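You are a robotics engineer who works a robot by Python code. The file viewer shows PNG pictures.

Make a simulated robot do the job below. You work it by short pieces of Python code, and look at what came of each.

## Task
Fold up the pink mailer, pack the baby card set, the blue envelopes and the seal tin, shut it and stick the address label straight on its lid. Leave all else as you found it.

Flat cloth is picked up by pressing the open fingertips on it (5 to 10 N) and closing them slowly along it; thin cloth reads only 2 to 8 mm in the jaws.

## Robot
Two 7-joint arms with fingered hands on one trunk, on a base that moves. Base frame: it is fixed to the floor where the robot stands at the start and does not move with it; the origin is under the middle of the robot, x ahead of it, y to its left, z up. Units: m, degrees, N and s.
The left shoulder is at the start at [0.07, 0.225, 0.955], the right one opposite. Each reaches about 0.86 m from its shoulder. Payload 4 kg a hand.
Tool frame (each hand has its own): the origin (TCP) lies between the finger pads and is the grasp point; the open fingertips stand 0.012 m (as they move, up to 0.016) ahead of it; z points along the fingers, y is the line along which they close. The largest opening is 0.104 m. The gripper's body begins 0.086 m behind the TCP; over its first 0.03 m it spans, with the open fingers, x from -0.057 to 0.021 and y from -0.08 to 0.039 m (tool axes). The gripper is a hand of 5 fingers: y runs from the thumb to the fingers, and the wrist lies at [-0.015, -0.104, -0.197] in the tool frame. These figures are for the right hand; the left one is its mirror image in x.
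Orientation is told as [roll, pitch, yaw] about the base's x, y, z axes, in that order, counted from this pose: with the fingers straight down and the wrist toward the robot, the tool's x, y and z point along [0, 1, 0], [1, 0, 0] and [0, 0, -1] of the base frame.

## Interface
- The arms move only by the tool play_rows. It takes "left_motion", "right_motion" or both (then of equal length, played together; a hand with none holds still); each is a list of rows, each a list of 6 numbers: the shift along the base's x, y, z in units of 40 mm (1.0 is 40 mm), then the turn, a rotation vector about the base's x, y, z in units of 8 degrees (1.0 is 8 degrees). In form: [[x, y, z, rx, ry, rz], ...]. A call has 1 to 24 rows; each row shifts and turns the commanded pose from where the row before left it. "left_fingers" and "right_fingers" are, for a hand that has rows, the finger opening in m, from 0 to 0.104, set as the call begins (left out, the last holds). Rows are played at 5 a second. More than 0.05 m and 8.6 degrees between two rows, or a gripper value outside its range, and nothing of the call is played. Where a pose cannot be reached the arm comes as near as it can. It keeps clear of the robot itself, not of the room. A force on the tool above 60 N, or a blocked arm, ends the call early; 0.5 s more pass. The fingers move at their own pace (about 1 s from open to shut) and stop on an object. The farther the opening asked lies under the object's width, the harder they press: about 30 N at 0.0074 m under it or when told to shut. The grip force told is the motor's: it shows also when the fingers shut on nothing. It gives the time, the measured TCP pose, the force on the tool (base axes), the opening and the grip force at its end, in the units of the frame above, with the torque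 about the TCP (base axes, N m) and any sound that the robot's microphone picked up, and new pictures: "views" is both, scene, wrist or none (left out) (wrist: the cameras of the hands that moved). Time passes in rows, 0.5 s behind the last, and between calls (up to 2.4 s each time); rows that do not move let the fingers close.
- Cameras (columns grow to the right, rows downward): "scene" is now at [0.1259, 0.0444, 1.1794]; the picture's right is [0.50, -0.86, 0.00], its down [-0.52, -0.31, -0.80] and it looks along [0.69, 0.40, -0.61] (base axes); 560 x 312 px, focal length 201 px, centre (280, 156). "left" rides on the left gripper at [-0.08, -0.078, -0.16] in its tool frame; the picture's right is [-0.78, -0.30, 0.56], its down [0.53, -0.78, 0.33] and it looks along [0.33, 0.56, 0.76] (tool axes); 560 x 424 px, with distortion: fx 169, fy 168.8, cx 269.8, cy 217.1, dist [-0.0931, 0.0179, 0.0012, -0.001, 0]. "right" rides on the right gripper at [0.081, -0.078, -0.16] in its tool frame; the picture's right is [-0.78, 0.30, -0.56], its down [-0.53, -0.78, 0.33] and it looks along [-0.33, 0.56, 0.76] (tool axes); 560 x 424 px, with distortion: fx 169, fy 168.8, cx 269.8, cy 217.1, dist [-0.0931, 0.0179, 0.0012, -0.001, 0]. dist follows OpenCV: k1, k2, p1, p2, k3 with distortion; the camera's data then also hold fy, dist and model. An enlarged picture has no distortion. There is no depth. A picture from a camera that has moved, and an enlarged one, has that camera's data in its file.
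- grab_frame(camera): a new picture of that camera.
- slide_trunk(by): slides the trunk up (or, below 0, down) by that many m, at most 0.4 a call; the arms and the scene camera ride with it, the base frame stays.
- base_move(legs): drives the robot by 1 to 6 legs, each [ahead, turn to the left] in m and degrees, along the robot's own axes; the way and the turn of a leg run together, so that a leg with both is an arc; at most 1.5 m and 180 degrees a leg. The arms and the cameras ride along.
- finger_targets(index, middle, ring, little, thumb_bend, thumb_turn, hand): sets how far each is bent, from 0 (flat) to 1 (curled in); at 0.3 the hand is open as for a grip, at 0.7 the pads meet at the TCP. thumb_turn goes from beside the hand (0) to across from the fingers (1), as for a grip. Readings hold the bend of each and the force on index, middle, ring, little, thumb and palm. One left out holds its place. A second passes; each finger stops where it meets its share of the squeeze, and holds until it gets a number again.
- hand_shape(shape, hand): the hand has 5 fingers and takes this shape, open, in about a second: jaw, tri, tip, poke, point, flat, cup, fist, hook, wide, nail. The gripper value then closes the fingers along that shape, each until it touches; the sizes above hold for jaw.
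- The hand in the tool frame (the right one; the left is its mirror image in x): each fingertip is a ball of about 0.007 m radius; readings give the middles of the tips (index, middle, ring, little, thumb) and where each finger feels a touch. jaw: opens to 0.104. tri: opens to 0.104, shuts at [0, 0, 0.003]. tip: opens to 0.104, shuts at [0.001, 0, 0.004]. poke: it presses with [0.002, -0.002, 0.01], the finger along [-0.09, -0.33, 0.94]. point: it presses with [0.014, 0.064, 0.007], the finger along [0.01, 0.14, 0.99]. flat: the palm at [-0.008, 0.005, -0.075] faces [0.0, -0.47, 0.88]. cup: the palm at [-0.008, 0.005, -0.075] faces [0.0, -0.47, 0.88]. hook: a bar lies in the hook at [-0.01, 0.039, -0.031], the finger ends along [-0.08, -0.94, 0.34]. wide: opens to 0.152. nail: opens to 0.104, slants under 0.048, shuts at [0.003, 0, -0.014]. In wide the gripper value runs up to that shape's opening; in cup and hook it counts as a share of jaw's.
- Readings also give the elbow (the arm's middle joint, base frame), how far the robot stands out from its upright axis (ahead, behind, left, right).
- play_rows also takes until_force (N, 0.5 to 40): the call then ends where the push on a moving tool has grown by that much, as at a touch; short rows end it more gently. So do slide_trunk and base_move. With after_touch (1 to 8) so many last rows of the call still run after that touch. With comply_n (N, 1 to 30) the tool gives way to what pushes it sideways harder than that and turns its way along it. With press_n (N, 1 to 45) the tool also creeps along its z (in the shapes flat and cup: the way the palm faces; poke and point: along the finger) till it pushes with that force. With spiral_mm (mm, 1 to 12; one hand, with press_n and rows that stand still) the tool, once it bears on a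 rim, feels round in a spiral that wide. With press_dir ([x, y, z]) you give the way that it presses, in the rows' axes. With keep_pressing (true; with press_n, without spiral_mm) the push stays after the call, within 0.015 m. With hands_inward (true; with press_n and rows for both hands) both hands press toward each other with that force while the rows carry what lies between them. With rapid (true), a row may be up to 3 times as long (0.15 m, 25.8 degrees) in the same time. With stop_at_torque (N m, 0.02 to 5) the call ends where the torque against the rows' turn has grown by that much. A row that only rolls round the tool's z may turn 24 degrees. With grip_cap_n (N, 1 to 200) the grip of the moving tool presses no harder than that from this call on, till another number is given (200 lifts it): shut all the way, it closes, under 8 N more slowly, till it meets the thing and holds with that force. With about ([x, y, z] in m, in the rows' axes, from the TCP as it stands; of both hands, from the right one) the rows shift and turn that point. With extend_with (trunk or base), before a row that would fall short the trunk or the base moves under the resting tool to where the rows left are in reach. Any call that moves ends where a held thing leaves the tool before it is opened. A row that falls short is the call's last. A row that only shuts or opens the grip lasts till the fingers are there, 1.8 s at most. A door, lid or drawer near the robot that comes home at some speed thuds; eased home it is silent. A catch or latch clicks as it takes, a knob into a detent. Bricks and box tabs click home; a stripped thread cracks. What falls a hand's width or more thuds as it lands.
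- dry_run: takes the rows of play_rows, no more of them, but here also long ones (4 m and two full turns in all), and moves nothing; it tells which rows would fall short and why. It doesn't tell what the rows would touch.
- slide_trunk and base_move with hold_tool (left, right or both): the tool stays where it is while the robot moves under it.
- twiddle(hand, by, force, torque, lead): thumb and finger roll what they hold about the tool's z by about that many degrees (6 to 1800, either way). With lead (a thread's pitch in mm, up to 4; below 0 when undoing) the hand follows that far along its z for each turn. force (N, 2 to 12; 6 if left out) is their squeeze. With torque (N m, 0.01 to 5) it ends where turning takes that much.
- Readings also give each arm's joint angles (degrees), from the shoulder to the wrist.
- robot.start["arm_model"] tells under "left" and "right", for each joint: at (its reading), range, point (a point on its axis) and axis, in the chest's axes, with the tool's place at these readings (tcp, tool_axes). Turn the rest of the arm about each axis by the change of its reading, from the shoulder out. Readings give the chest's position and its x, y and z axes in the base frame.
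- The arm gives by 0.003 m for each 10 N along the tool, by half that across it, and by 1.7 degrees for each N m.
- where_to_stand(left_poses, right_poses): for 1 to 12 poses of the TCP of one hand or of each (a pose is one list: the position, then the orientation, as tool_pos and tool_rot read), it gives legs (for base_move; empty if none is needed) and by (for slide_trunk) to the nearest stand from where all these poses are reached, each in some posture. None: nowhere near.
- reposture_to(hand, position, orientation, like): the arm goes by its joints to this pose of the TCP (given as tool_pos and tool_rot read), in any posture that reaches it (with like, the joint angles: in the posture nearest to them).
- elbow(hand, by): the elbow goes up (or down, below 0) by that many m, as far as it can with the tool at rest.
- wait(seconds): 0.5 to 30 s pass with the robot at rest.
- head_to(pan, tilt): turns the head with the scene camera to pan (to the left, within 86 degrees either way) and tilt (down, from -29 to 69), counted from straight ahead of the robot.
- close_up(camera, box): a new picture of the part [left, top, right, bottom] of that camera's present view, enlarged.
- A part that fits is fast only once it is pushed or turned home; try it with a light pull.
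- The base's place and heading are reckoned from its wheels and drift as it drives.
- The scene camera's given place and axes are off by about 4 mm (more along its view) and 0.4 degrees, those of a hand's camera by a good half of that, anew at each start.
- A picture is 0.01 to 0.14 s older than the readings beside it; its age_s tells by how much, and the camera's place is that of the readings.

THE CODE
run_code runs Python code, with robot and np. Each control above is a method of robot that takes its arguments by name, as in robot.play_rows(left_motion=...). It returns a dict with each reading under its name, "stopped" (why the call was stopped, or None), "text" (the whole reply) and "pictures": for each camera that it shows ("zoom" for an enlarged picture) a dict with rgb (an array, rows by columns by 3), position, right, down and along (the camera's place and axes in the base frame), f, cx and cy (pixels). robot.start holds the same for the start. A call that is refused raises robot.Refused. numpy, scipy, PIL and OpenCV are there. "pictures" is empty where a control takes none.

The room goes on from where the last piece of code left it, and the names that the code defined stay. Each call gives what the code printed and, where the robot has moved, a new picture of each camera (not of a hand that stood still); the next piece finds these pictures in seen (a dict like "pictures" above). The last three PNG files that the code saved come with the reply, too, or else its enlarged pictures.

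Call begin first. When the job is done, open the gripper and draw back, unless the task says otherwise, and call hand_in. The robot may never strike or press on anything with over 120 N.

Request:
begin()

```text
The code runs in /workdir/runs/start0.
clock: 0.0
left_tool_pos: [0.5095, 0.3138, 0.9512]
left_tool_rot: [0.0, -0.1, 0.0]
left_wrist_force: [0.0, -0.2, 0.6]
left_moment: [0.05, 0.02, 0.02]
left_gripper_width: 0.1038
left_grip_force: 0.1
left_shape: jaw
left_bend: [0.3, 0.3, 0.3, 0.3, 0.3, 0.97]
left_finger forces: [0.0, 0.0, 0.1, 0.1, 0.1, 0.0]
left_fingertips: [[-0.0056, 0.0582, 0.0028], [0.0108, 0.059, 0.0043], [0.0286, 0.06, -0.0006], [0.0425, 0.0569, -0.0195], [0.0, -0.0591, 0.0018]]
left_joint angles: [71.1, 49.8, -23.7, 109.8, 62.7, -115.2, 33.7]
left_elbow: [0.2862, 0.4739, 0.901]
right_tool_pos: [0.5734, -0.0822, 1.0268]
right_tool_rot: [0.0, 0.0, 0.1]
right_wrist_force: [-0.2, -0.1, 0.4]
right_moment: [0.01, -0.01, -0.01]
right_gripper_width: 0.1037
right_grip_force: 0.1
right_shape: jaw
right_bend: [0.3, 0.3, 0.3, 0.3, 0.3, 0.97]
right_finger forces: [0.0, 0.0, 0.0, 0.0, 0.0, 0.0]
right_fingertips: [[0.0063, 0.0585, 0.003], [-0.0108, 0.0588, 0.0039], [-0.0285, 0.0591, 0.0], [-0.0431, 0.0569, -0.0192], [-0.0001, -0.0589, 0.0017]]
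right_joint angles: [97.6, 16.8, -48.9, 85.2, 55.9, -115.2, 50.1]
right_elbow: [0.3875, -0.3099, 1.0111]
trunk travel left (down, up): [-0.45, 0.49]
robot x, y, heading: [0.002, -0.0008, 0.3]
stands out: [0.65, 0.27, 0.553, 0.385]
chest position: [-0.0002, -0.0004, 0.9555]
chest axes: [[1.0, 0.0, -0.0002], [0.0, 1.0, -0.0001], [0.0002, 0.0001, 1.0]]
head pan, tilt: [30.3, 37.3]
at 0 s; pictures: scene, right, left
```

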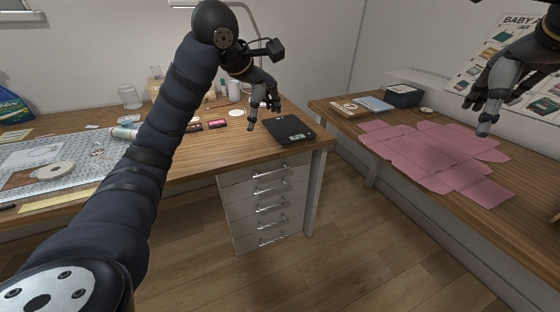

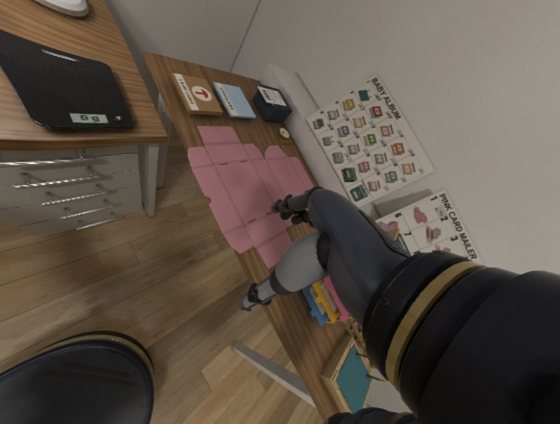

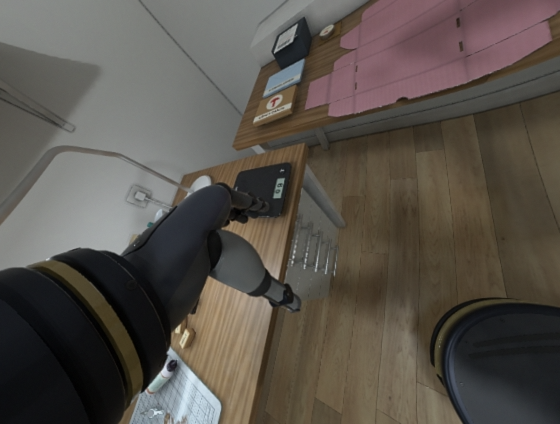

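```python
import numpy as np, json
from PIL import Image
print(robot.start.keys())
print(robot.start['arm_model'])
def save(p,name,scale=1):
    im=Image.fromarray(p['rgb'].astype('uint8'))
    if scale!=1: im=im.resize((im.width*scale,im.height*scale),Image.LANCZOS)
    im.save(name)
r=robot.head_to(pan=-15,tilt=30)
print(r['text'])
save(r['pictures']['scene'],'a.png',2)
print({k:v for k,v in r['pictures']['scene'].items() if k!='rgb'})
```

```text
dict_keys(['stopped', 'text', 'clock', 'left_tool_pos', 'left_tool_rot', 'left_wrist_force', 'left_moment', 'left_gripper_width', 'left_grip_force', 'left_shape', 'left_bend', 'left_finger forces', 'left_fingertips', 'left_joint angles', 'left_elbow', 'right_tool_pos', 'right_tool_rot', 'right_wrist_force', 'right_moment', 'right_gripper_width', 'right_grip_force', 'right_shape', 'right_bend', 'right_finger forces', 'right_fingertips', 'right_joint angles', 'right_elbow', 'trunk travel left (down, up)', 'robot x, y, heading', 'stands out', 'chest position', 'chest axes', 'head pan, tilt', 'pictures', 'arm_model'])
{'left': {'at': [71.12, 49.82, -23.67, 109.77, 62.73, -115.17, 33.7], 'range': [[-66.0, 170.0], [-23.0, 147.0], [-147.0, 147.0], [2.0, 144.0], [-164.0, 164.0], [-115.0, 115.0], [-172.0, 172.0]], 'point': [[0.0698, 0.1549, 0.0001], [0.0698, 0.2249, 0.0001], [0.1303, 0.3005, -0.0205], [0.283, 0.4718, -0.0534], [0.3328, 0.4346, 0.0265], [0.4055, 0.3287, 0.1936], [0.4387, 0.3287, 0.1497]], 'axis': [[0.0, -1.0, -0.0001], [0.3234, -0.0001, 0.9463], [-0.6106, -0.764, 0.2086], [0.5322, -0.5909, -0.6063], [-0.3453, 0.5023, -0.7927], [-0.4432, -0.8319, -0.3341], [-0.6019, -0.0001, 0.7986]], 'slides': [False, False, False, False, False, False, False], 'tcp': [0.51, 0.3138, -0.0036], 'tool_axes': [[0.0, 1.0, 0.0001], [1.0, 0.0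, 0.0001], [0.0001, 0.0001, -1.0]]}, 'right': {'at': [97.6, 16.85, -48.86, 85.2, 55.92, -115.17, 50.07], 'range': [[-66.0, 170.0], [-23.0, 147.0], [-147.0, 147.0], [2.0, 144.0], [-164.0, 164.0], [-115.0, 115.0], [-172.0, 172.0]], 'point': [[0.0698, -0.1551, 0.0001], [0.0698, -0.2251, 0.0001], [0.1637, -0.2538, 0.0126], [0.3855, -0.3063, 0.0555], [0.4248, -0.2445, 0.1253], [0.4687, -0.0982, 0.2706], [0.5018, -0.0982, 0.2267]], 'axis': [[0.0, -1.0, -0.0001], [0.1325, 0.0001, -0.9912], [0.9486, -0.2899, 0.1267], [-0.2888, -0.6298, 0.7211], [0.2081, 0.6939, 0.6893], [0.6123, -0.642, 0.4615], [0.6019, 0.0, -0.7986]], 'slides': [False, False, False, False, False, False, False], 'tcp': [0.5731, -0.0832, 0.0733], 'tool_axes': [[0.0001, 1.0, 0.0001], [1.0, -0.0001, 0.0001], [0.0001, 0.0001, -1.0]]}}
clock: 1.5
left_tool_pos: [0.5095, 0.3138, 0.9512]
left_tool_rot: [0.0, -0.1, 0.0]
left_wrist_force: [-0.3, 0.0, -0.8]
left_moment: [-0.05, -0.02, 0.03]
left_gripper_width: 0.1038
left_grip_force: 0.0
left_shape: jaw
left_bend: [0.3, 0.3, 0.3, 0.3, 0.3, 0.97]
left_finger forces: [0.0, 0.0, 0.1, 0.0, 0.1, 0.0]
left_fingertips: [[-0.0056, 0.0582, 0.0028], [0.0108, 0.059, 0.0043], [0.0286, 0.06, -0.0006], [0.0425, 0.0569, -0.0195], [0.0, -0.0591, 0.0018]]
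left_joint angles: [71.1, 49.8, -23.7, 109.8, 62.7, -115.2, 33.7]
left_elbow: [0.2862, 0.4739, 0.901]
right_tool_pos: [0.5734, -0.0822, 1.0268]
right_tool_rot: [0.0, 0.0, 0.1]
right_wrist_force: [-0.7, -0.2, -0.3]
right_moment: [0.0, -0.01, 0.0]
right_gripper_width: 0.1037
right_grip_force: 0.1
right_shape: jaw
right_bend: [0.3, 0.3, 0.3, 0.3, 0.3, 0.97]
right_finger forces: [0.1, 0.0, 0.0, 0.1, 0.1, 0.0]
right_fingertips: [[0.0063, 0.0585, 0.003], [-0.0108, 0.0588, 0.0039], [-0.0285, 0.0591, 0.0], [-0.0431, 0.0569, -0.0192], [-0.0001, -0.0589, 0.0017]]
right_joint angles: [97.6, 16.8, -48.9, 85.2, 55.9, -115.2, 50.1]
right_elbow: [0.3875, -0.3099, 1.0111]
trunk travel left (down, up): [-0.45, 0.49]
robot x, y, heading: [0.002, -0.0008, 0.3]
stands out: [0.65, 0.27, 0.553, 0.385]
chest position: [-0.0002, -0.0004, 0.9555]
chest axes: [[1.0, 0.0, -0.0002], [0.0, 1.0, -0.0001], [0.0002, 0.0001, 1.0]]
head pan, tilt: [-14.9, 30.0]
{'position': array([ 0.1386, -0.0234,  1.1909]), 'right': array([-2.569e-01, -9.664e-01,  1.000e-04]), 'down': array([-0.4836,  0.1284, -0.8658]), 'along': array([ 0.8368, -0.2225, -0.5003]), 'f': 201.0, 'cx': 280.0, 'cy': 156.0, 'age_s': 0.054}
at 2 s; pictures: scene, a.png
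```

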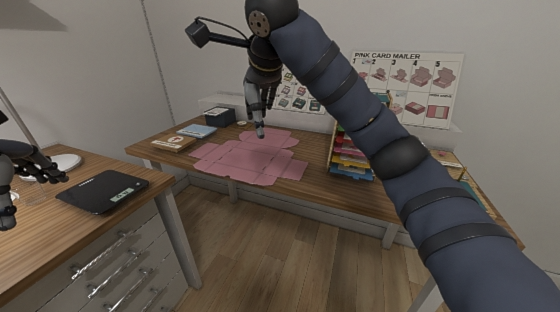

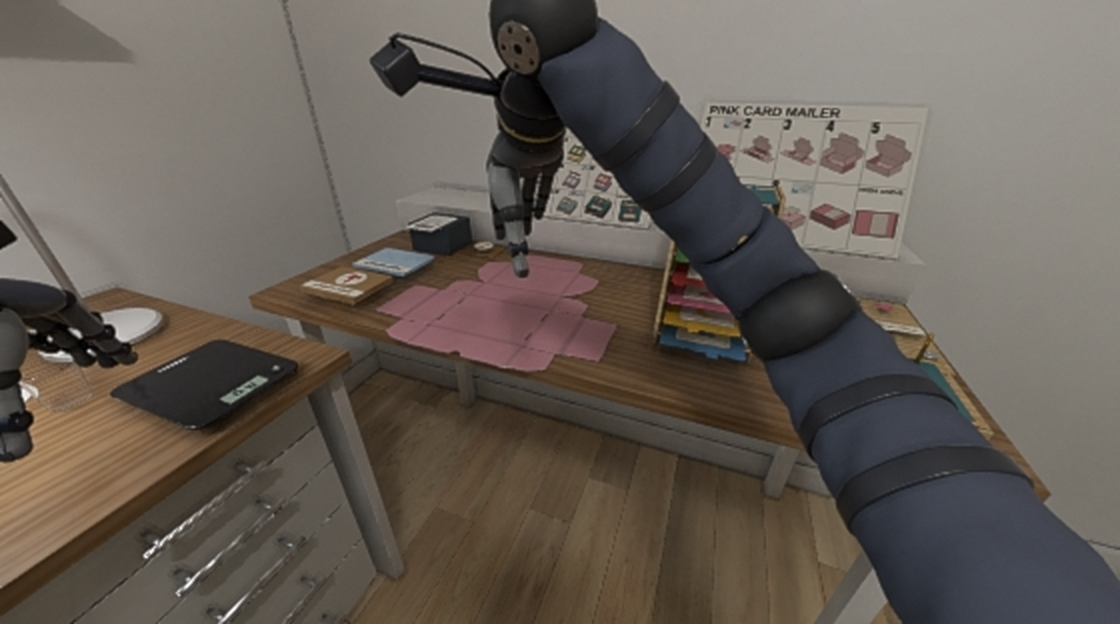

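```python
r=robot.close_up(camera='scene',box=[345,45,470,135]); save(r['pictures']['zoom'],'a.png'); print(r['pictures']['zoom']['rgb'].shape)
r=robot.close_up(camera='scene',box=[140,95,260,165]); save(r['pictures']['zoom'],'b.png')
r=robot.close_up(camera='scene',box=[180,115,320,195]); save(r['pictures']['zoom'],'c.png')
```

```text
(312, 560, 3)
at 2 s; pictures: a.png, b.png, c.png
```

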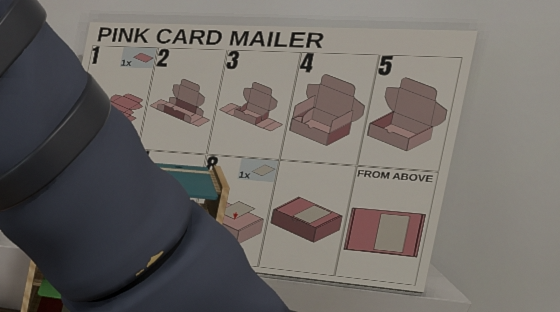

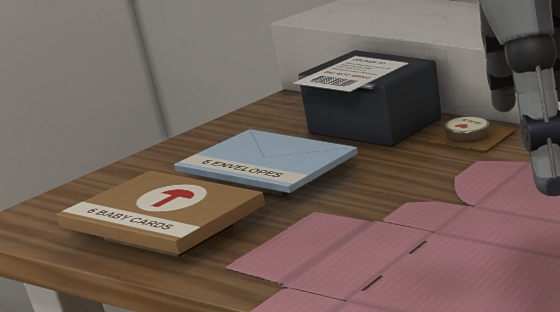

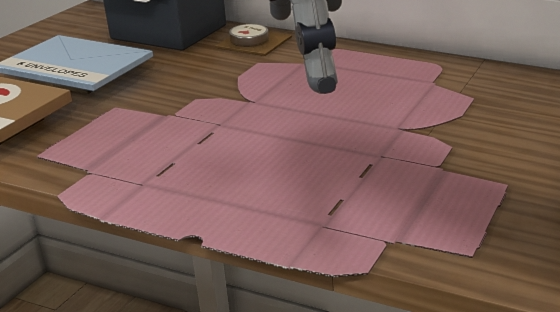

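```python
import cv2
from scipy.spatial.transform import Rotation as Rot
np.set_printoptions(precision=4,suppress=True)
def ray(p,u,v):
    if 'dist' in p and p.get('dist') is not None and np.any(np.array(p['dist'])!=0):
        K=np.array([[p['f'],0,p['cx']],[0,p.get('fy',p['f']),p['cy']],[0,0,1.]])
        x,y=cv2.undistortPointsIter(np.array([[[u,v]]],float),K,np.array(p['dist'],float),None,None,(3,100,1e-9))[0,0]
    else:
        x=(u-p['cx'])/p['f']; y=(v-p['cy'])/p.get('fy',p['f'])
    d=x*np.array(p['right'])+y*np.array(p['down'])+np.array(p['along'])
    return np.array(p['position'],float),d/np.linalg.norm(d)
def onz(p,u,v,z):
    o,d=ray(p,u,v); return o+d*(z-o[2])/d[2]
def proj(p,X):
    X=np.atleast_2d(np.array(X,float))-np.array(p['position'])
    c=np.stack([X@np.array(p['right']),X@np.array(p['down']),X@np.array(p['along'])],1)
    K=np.array([[p['f'],0,p['cx']],[0,p.get('fy',p['f']),p['cy']],[0,0,1.]])
    dist=np.array(p['dist'],float) if p.get('dist') is not None else np.zeros(5)
    return cv2.projectPoints(c,np.zeros(3),np.zeros(3),K,dist)[0][:,0,:]
def tri(obs):
    A=np.zeros((3,3));b=np.zeros(3);rs=[]
    for p,u,v in obs:
        o,d=ray(p,u,v);M=np.eye(3)-np.outer(d,d);A+=M;b+=M@o;rs.append((o,M))
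    X=np.linalg.solve(A,b)
    return X,[round(float(np.linalg.norm(M@(X-o))),4) for o,M in rs]
S0=robot.start['pictures']
print({k:v for k,v in S0['left'].items() if k!='rgb'})
S1=seen['scene'] if 'scene' in seen else None
print({k:v for k,v in S1.items() if k!='rgb'})
save(S0['left'],'a.png',2);save(S0['right'],'b.png',2);save(S0['scene'],'c.png',2)
```

```text
{'position': array([0.4326, 0.234 , 1.111 ]), 'right': array([-0.2966, -0.7752, -0.5577]), 'down': array([-0.777 ,  0.5355, -0.3309]), 'along': array([ 0.5552,  0.3352, -0.7612]), 'f': 169.0, 'cx': 269.8, 'cy': 217.1, 'fy': 168.8, 'dist': array([-0.0931,  0.0179,  0.0012, -0.001 ,  0.    ]), 'model': 'radial', 'age_s': 0.047}
{'position': array([ 0.1386, -0.0234,  1.1909]), 'right': array([-0.2569, -0.9664,  0.0001]), 'down': array([-0.4836,  0.1284, -0.8658]), 'along': array([ 0.8368, -0.2225, -0.5003]), 'f': 201.0, 'cx': 280.0, 'cy': 156.0, 'age_s': 0.054}
at 2 s; pictures: a.png, b.png, c.png
```

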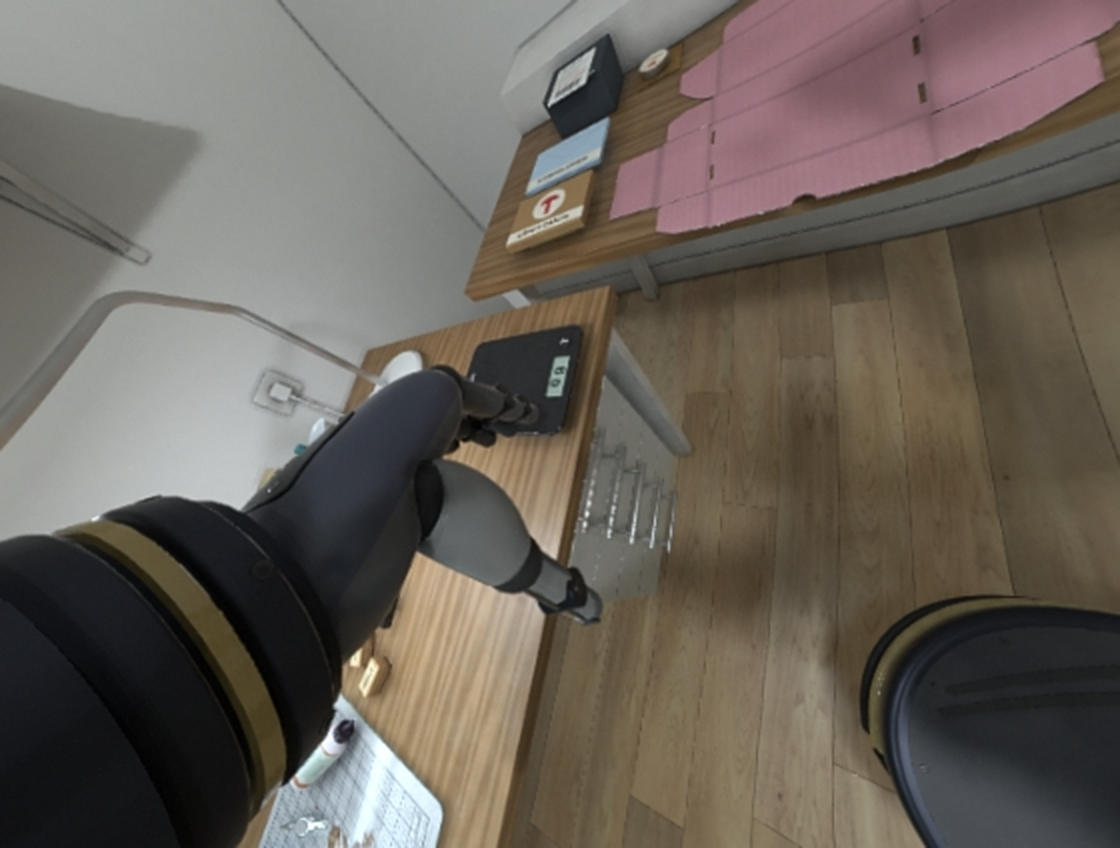

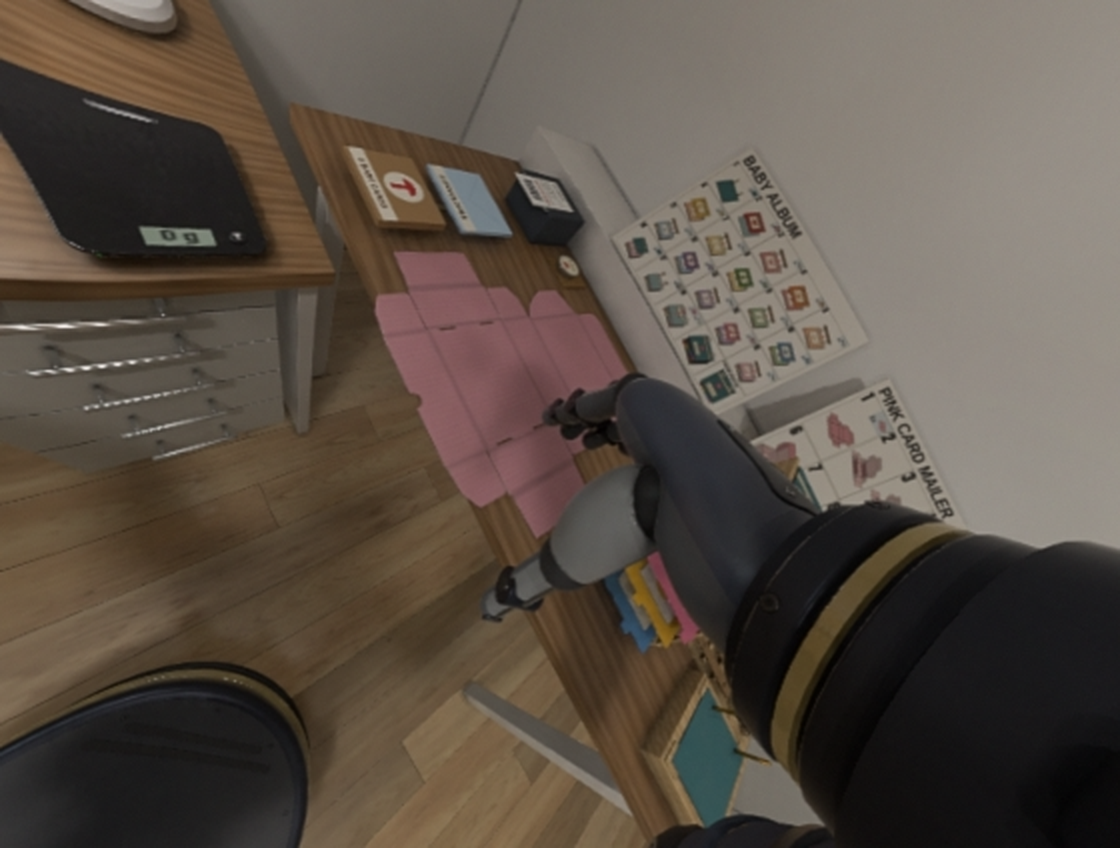

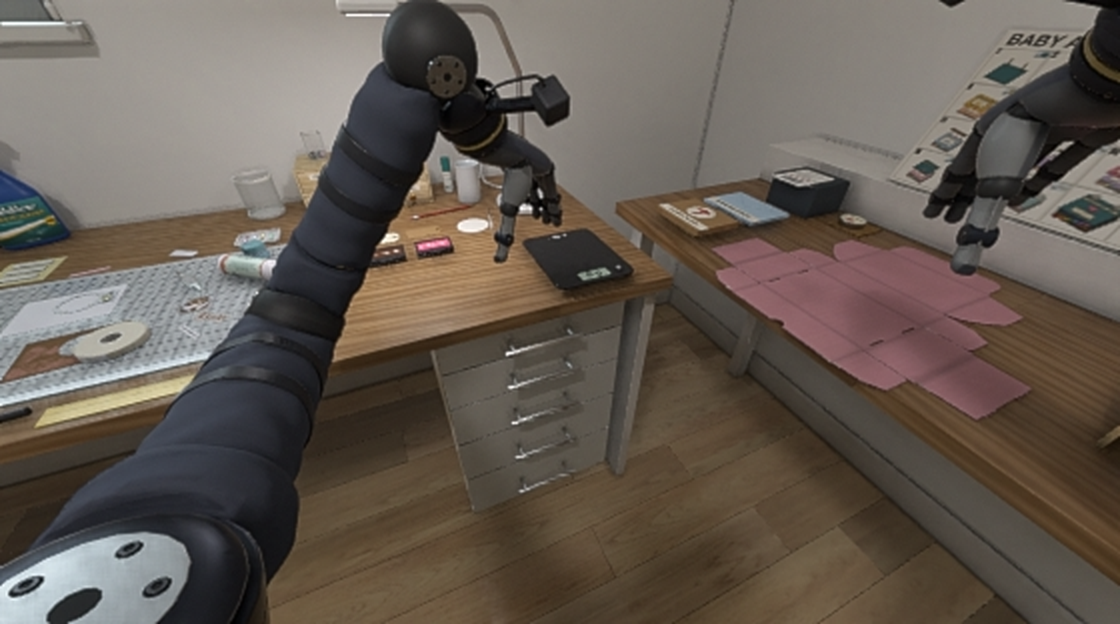

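```python
L,R,S=S0['left'],S0['right'],S0['scene']
h=lambda u,v:((u-0.5)/2,(v-0.5)/2)
print('desk corner',tri([(L,*h(610,288)),(R,*h(333,273)),(S,*h(672,280)),(S1,*h(348,353))]))
print('table fl corner',tri([(L,*h(466,292)),(R,*h(292,102)),(S,*h(616,202)),(S1,*h(251,296))]))
print('notch',tri([(L,*h(804,195)),(R,*h(418,400)),(S,*h(780,321)),(S1,*h(456,351))]))
print('left flap front',tri([(L,*h(610,218)),(R,*h(395,252)),(S,*h(713,249)),(S1,*h(377,309))]))
print('right flap front',tri([(R,*h(537,537)),(S,*h(979,418)),(S1,*h(597,361))]))
for n,uv in dict(tabR=(1050,495),edge=(800,440),edge2=(500,375),deskedge=(0,585),rack=(657,345),rack2=(745,360),back=(660,268),back2=(520,246)).items():
    print(n,onz(S1,*h(*uv),0.76))
for n,uv in dict(deskedge=(0,442),d2=(340,352),deskback=(560,180),).items():
    print(n,onz(S,*h(*uv),0.76))
```

```text
desk corner (array([0.8545, 0.2037, 0.7352]), [0.0067, 0.0036, 0.0097, 0.0062])
table fl corner (array([1.0405, 0.4146, 0.7931]), [0.0058, 0.0026, 0.0069, 0.0033])
notch (array([ 0.716 , -0.0007,  0.7992]), [0.0052, 0.0024, 0.0059, 0.005])
left flap front (array([0.9046, 0.1461, 0.7976]), [0.0056, 0.0029, 0.0078, 0.0043])
right flap front (array([ 0.6411, -0.2264,  0.7895]), [0.002, 0.0059, 0.0068])
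tabR [ 0.2855 -0.6703  0.76  ]
edge [ 0.4335 -0.4447  0.76  ]
edge2 [ 0.6817 -0.0621  0.76  ]
deskedge [0.4823 0.4569 0.76  ]
rack [ 0.6948 -0.359   0.76  ]
rack2 [ 0.6118 -0.4888  0.76  ]
back [ 1.0194 -0.5305  0.76  ]
back2 [ 1.2761 -0.2     0.76  ]
deskedge [0.0361 0.777  0.76  ]
d2 [0.3458 0.5619 0.76  ]
deskback [1.1724 0.657  0.76  ]
at 2 s; pictures: none, as the robot has not moved
```

```python
r=robot.slide_trunk(by=0.3); 
r=robot.head_to(pan=-36,tilt=35)
print(r['text'])
save(r['pictures']['scene'],'a.png',2)
```

```text
clock: 6.8
left_tool_pos: [0.5114, 0.3135, 1.2509]
left_tool_rot: [0.0, -0.1, 0.0]
left_wrist_force: [0.9, 0.1, 0.7]
left_moment: [0.02, -0.03, 0.01]
left_gripper_width: 0.1038
left_grip_force: 0.0
left_shape: jaw
left_bend: [0.3, 0.3, 0.3, 0.3, 0.3, 0.97]
left_finger forces: [0.0, 0.1, 0.0, 0.0, 0.0, 0.1]
left_fingertips: [[-0.0056, 0.0582, 0.0028], [0.0108, 0.059, 0.0043], [0.0286, 0.06, -0.0006], [0.0425, 0.0569, -0.0195], [0.0, -0.0591, 0.0018]]
left_joint angles: [71.5, 49.9, -23.9, 109.6, 62.9, -115.1, 33.7]
left_elbow: [0.2857, 0.4757, 1.2032]
right_tool_pos: [0.5743, -0.0834, 1.3283]
right_tool_rot: [0.0, 0.0, 0.1]
right_wrist_force: [0.4, -0.4, 0.2]
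right_moment: [-0.03, 0.0, -0.02]
right_gripper_width: 0.1037
right_grip_force: 0.0
right_shape: jaw
right_bend: [0.3, 0.3, 0.3, 0.3, 0.3, 0.97]
right_finger forces: [0.0, 0.0, 0.1, 0.2, 0.1, 0.0]
right_fingertips: [[0.0063, 0.0585, 0.003], [-0.0108, 0.0588, 0.0039], [-0.0285, 0.0591, 0.0], [-0.0431, 0.0569, -0.0192], [-0.0001, -0.0589, 0.0017]]
right_joint angles: [97.9, 16.8, -49.0, 85.0, 56.1, -115.1, 50.1]
right_elbow: [0.3845, -0.3061, 1.3116]
trunk travel left (down, up): [-0.75, 0.19]
robot x, y, heading: [0.002, -0.0008, 0.3]
stands out: [0.649, 0.27, 0.553, 0.384]
chest position: [0.0002, 0.0005, 1.2532]
chest axes: [[1.0, 0.0, -0.0002], [0.0, 1.0, -0.0001], [0.0002, 0.0001, 1.0]]
head pan, tilt: [-36.1, 35.0]
at 7 s; pictures: scene, right, left, a.png
```

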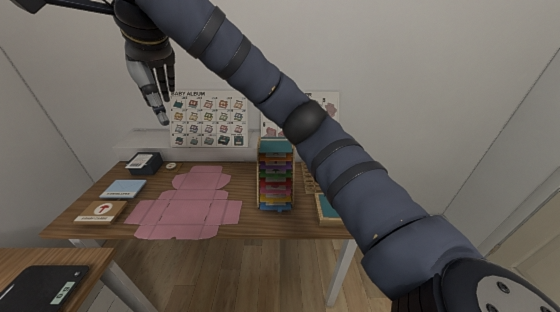

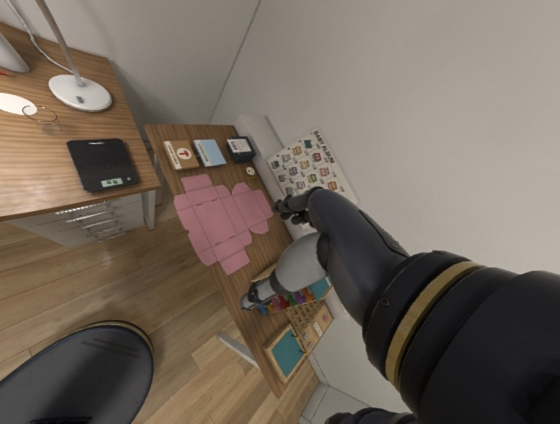

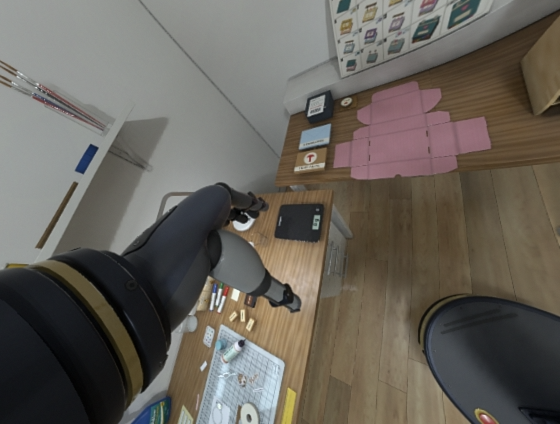

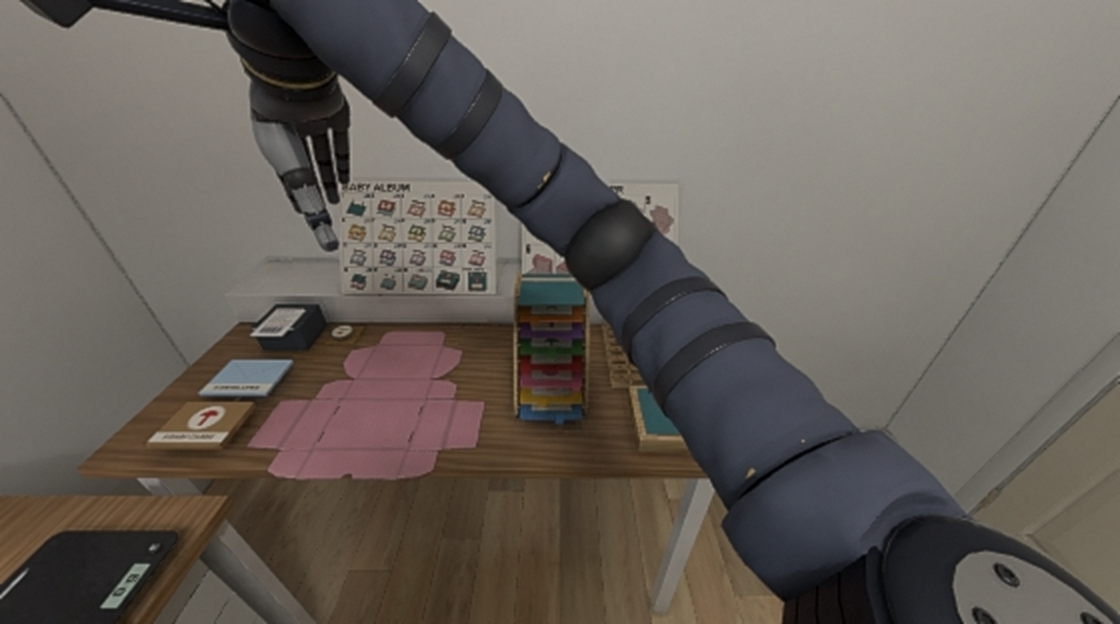

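```python
R0=np.array([[0,1,0],[1,0,0],[0,0,-1.]]).T
def rpy2R(rpy): return Rot.from_euler('xyz',rpy,degrees=True).as_matrix()@R0
def R2rpy(R): return Rot.from_matrix(R@R0.T).as_euler('xyz',degrees=True)
def Rz(a): return Rot.from_euler('z',a,degrees=True).as_matrix()
def Rx(a): return Rot.from_euler('x',a,degrees=True).as_matrix()
def Ry(a): return Rot.from_euler('y',a,degrees=True).as_matrix()
last=r
def upd(r):
    global last
    last=r; return r
P=seen['scene']
a=onz(P,*h(80,470),0.795);b=onz(P,*h(700,476),0.795);print(a,b,np.degrees(np.arctan2(*(a-b)[[1,0]]))-90)
PL=seen['left']
for z in (0.1,0.2,0.3):
    print(z,[onz(PL,u,v,z)[:2] for u,v in [(420,330),(465,296),(430,375),(520,305),(470,420)]])
r=upd(robot.base_move(legs=[[0,-36.5]]))
r=upd(robot.head_to(pan=0,tilt=30))
print(r['text'])
save(r['pictures']['scene'],'a.png',2)
```

```text
[1.0314 0.4201 0.795 ] [ 0.3261 -0.5263  0.795 ] -36.69779722677243
0.1 [array([0.1701, 0.2014]), array([ 0.2445, -0.082 ]), array([-0.0142,  0.2814]), array([ 0.1586, -0.2222]), array([-0.1565,  0.2463])]
0.2 [array([0.1901, 0.2039]), array([ 0.2589, -0.0578]), array([0.0199, 0.2778]), array([ 0.1796, -0.1874]), array([-0.1115,  0.2454])]
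0.3 [array([0.2102, 0.2064]), array([ 0.2732, -0.0337]), array([0.054 , 0.2742]), array([ 0.2005, -0.1525]), array([-0.0665,  0.2445])]
clock: 10.7
left_tool_pos: [0.5968, -0.0536, 1.2511]
left_tool_rot: [-0.1, -0.1, -36.7]
left_wrist_force: [-0.5, -0.1, -0.3]
left_moment: [-0.03, -0.01, -0.01]
left_gripper_width: 0.1038
left_grip_force: 0.1
left_shape: jaw
left_bend: [0.3, 0.3, 0.3, 0.3, 0.3, 0.97]
left_finger forces: [0.0, 0.0, 0.0, 0.1, 0.0, 0.0]
left_fingertips: [[-0.0056, 0.0582, 0.0028], [0.0108, 0.059, 0.0043], [0.0286, 0.06, -0.0006], [0.0425, 0.0569, -0.0195], [0.0, -0.0591, 0.0018]]
left_joint angles: [71.5, 49.9, -24.0, 109.6, 62.9, -115.2, 33.8]
left_elbow: [0.5111, 0.2093, 1.1999]
right_tool_pos: [0.4106, -0.4091, 1.3279]
right_tool_rot: [0.0, 0.0, -36.6]
right_wrist_force: [-0.5, -0.3, -0.2]
right_moment: [0.02, 0.01, 0.03]
right_gripper_width: 0.1037
right_grip_force: 0.1
right_shape: jaw
right_bend: [0.3, 0.3, 0.3, 0.3, 0.3, 0.97]
right_finger forces: [0.0, 0.1, 0.0, 0.0, 0.0, 0.1]
right_fingertips: [[0.0063, 0.0585, 0.003], [-0.0108, 0.0588, 0.0039], [-0.0285, 0.0591, 0.0], [-0.0431, 0.0569, -0.0192], [-0.0001, -0.0589, 0.0017]]
right_joint angles: [97.8, 16.9, -49.0, 85.1, 56.1, -115.1, 50.0]
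right_elbow: [0.125, -0.4773, 1.3097]
trunk travel left (down, up): [-0.749, 0.191]
robot x, y, heading: [0.0032, 0.0018, -36.7]
stands out: [0.65, 0.27, 0.553, 0.385]
chest position: [0.0008, 0.0006, 1.2533]
chest axes: [[0.8023, -0.5969, -0.0002], [0.5969, 0.8023, -0.0001], [0.0002, 0.0, 1.0]]
head pan, tilt: [-0.1, 30.0]
at 11 s; pictures: scene, right, left, a.png
```

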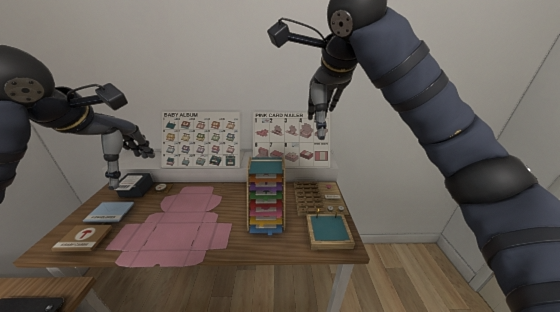

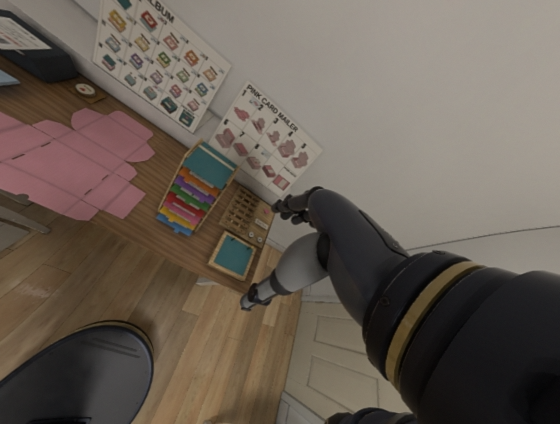

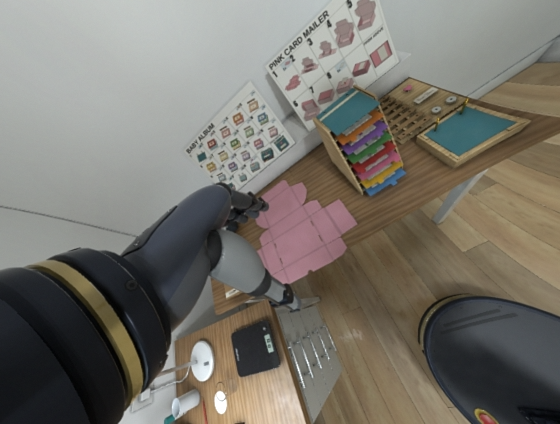

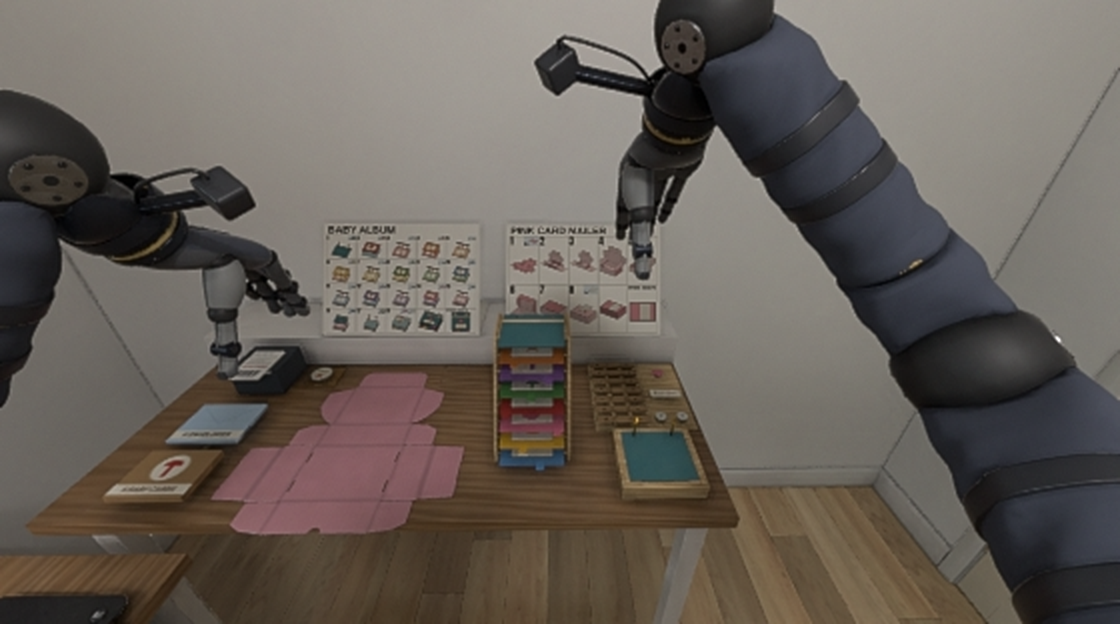

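```python
r=robot.close_up(camera='right',box=[200,75,330,200]); p=r['pictures']['zoom']; print(p['rgb'].shape)
im=Image.fromarray(p['rgb']).resize((1120,848),Image.LANCZOS).rotate(40,resample=Image.BICUBIC); im.save('a.png')
r=robot.close_up(camera='scene',box=[248,108,336,170]); save(r['pictures']['zoom'],'b.png',2)
```

```text
(420, 560, 3)
at 11 s; pictures: a.png, b.png
```

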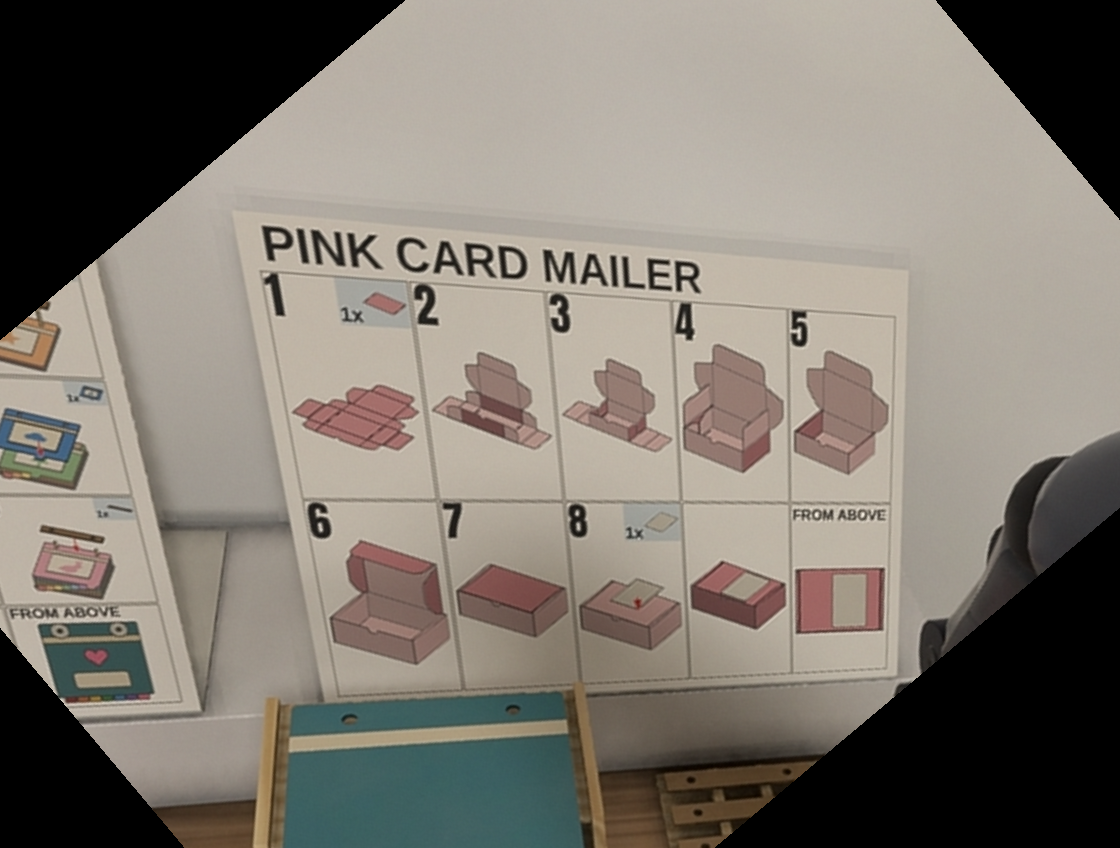

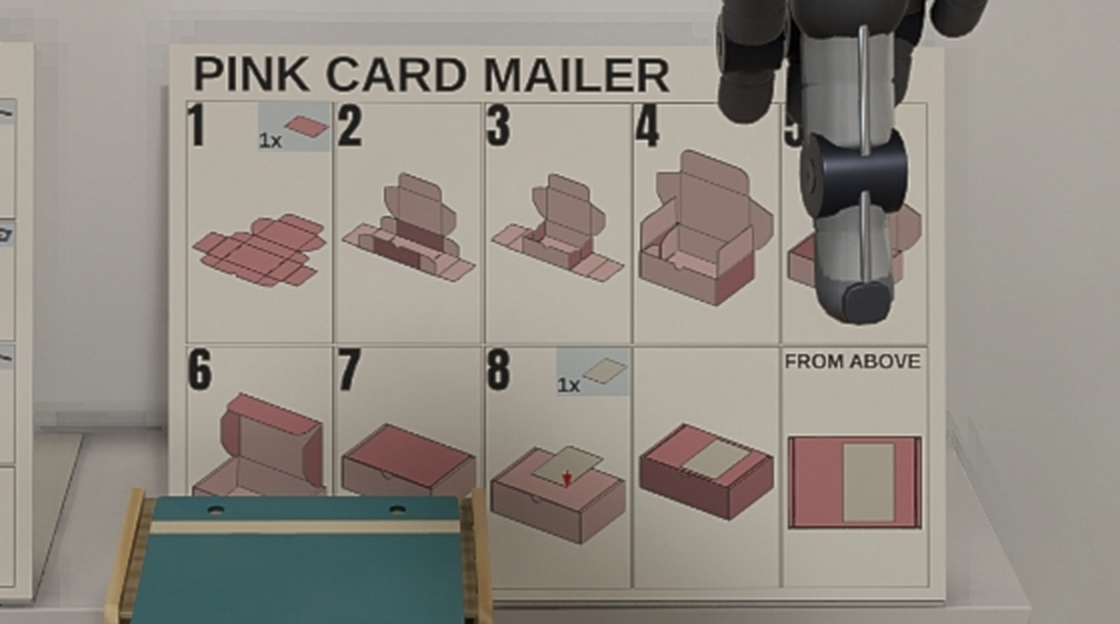

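```python
r=robot.close_up(camera='scene',box=[258,114,316,138]); save(r['pictures']['zoom'],'a.png',2)
r=robot.close_up(camera='right',box=[208,120,268,180]); p=r['pictures']['zoom']
im=Image.fromarray(p['rgb']).resize((1120,840),Image.LANCZOS).rotate(40,resample=Image.BICUBIC); im.save('b.png')
r=robot.close_up(camera='right',box=[262,125,322,185]); p=r['pictures']['zoom']
im=Image.fromarray(p['rgb']).resize((1120,840),Image.LANCZOS).rotate(40,resample=Image.BICUBIC); im.save('c.png')
```

```text
at 11 s; pictures: a.png, b.png, c.png
```

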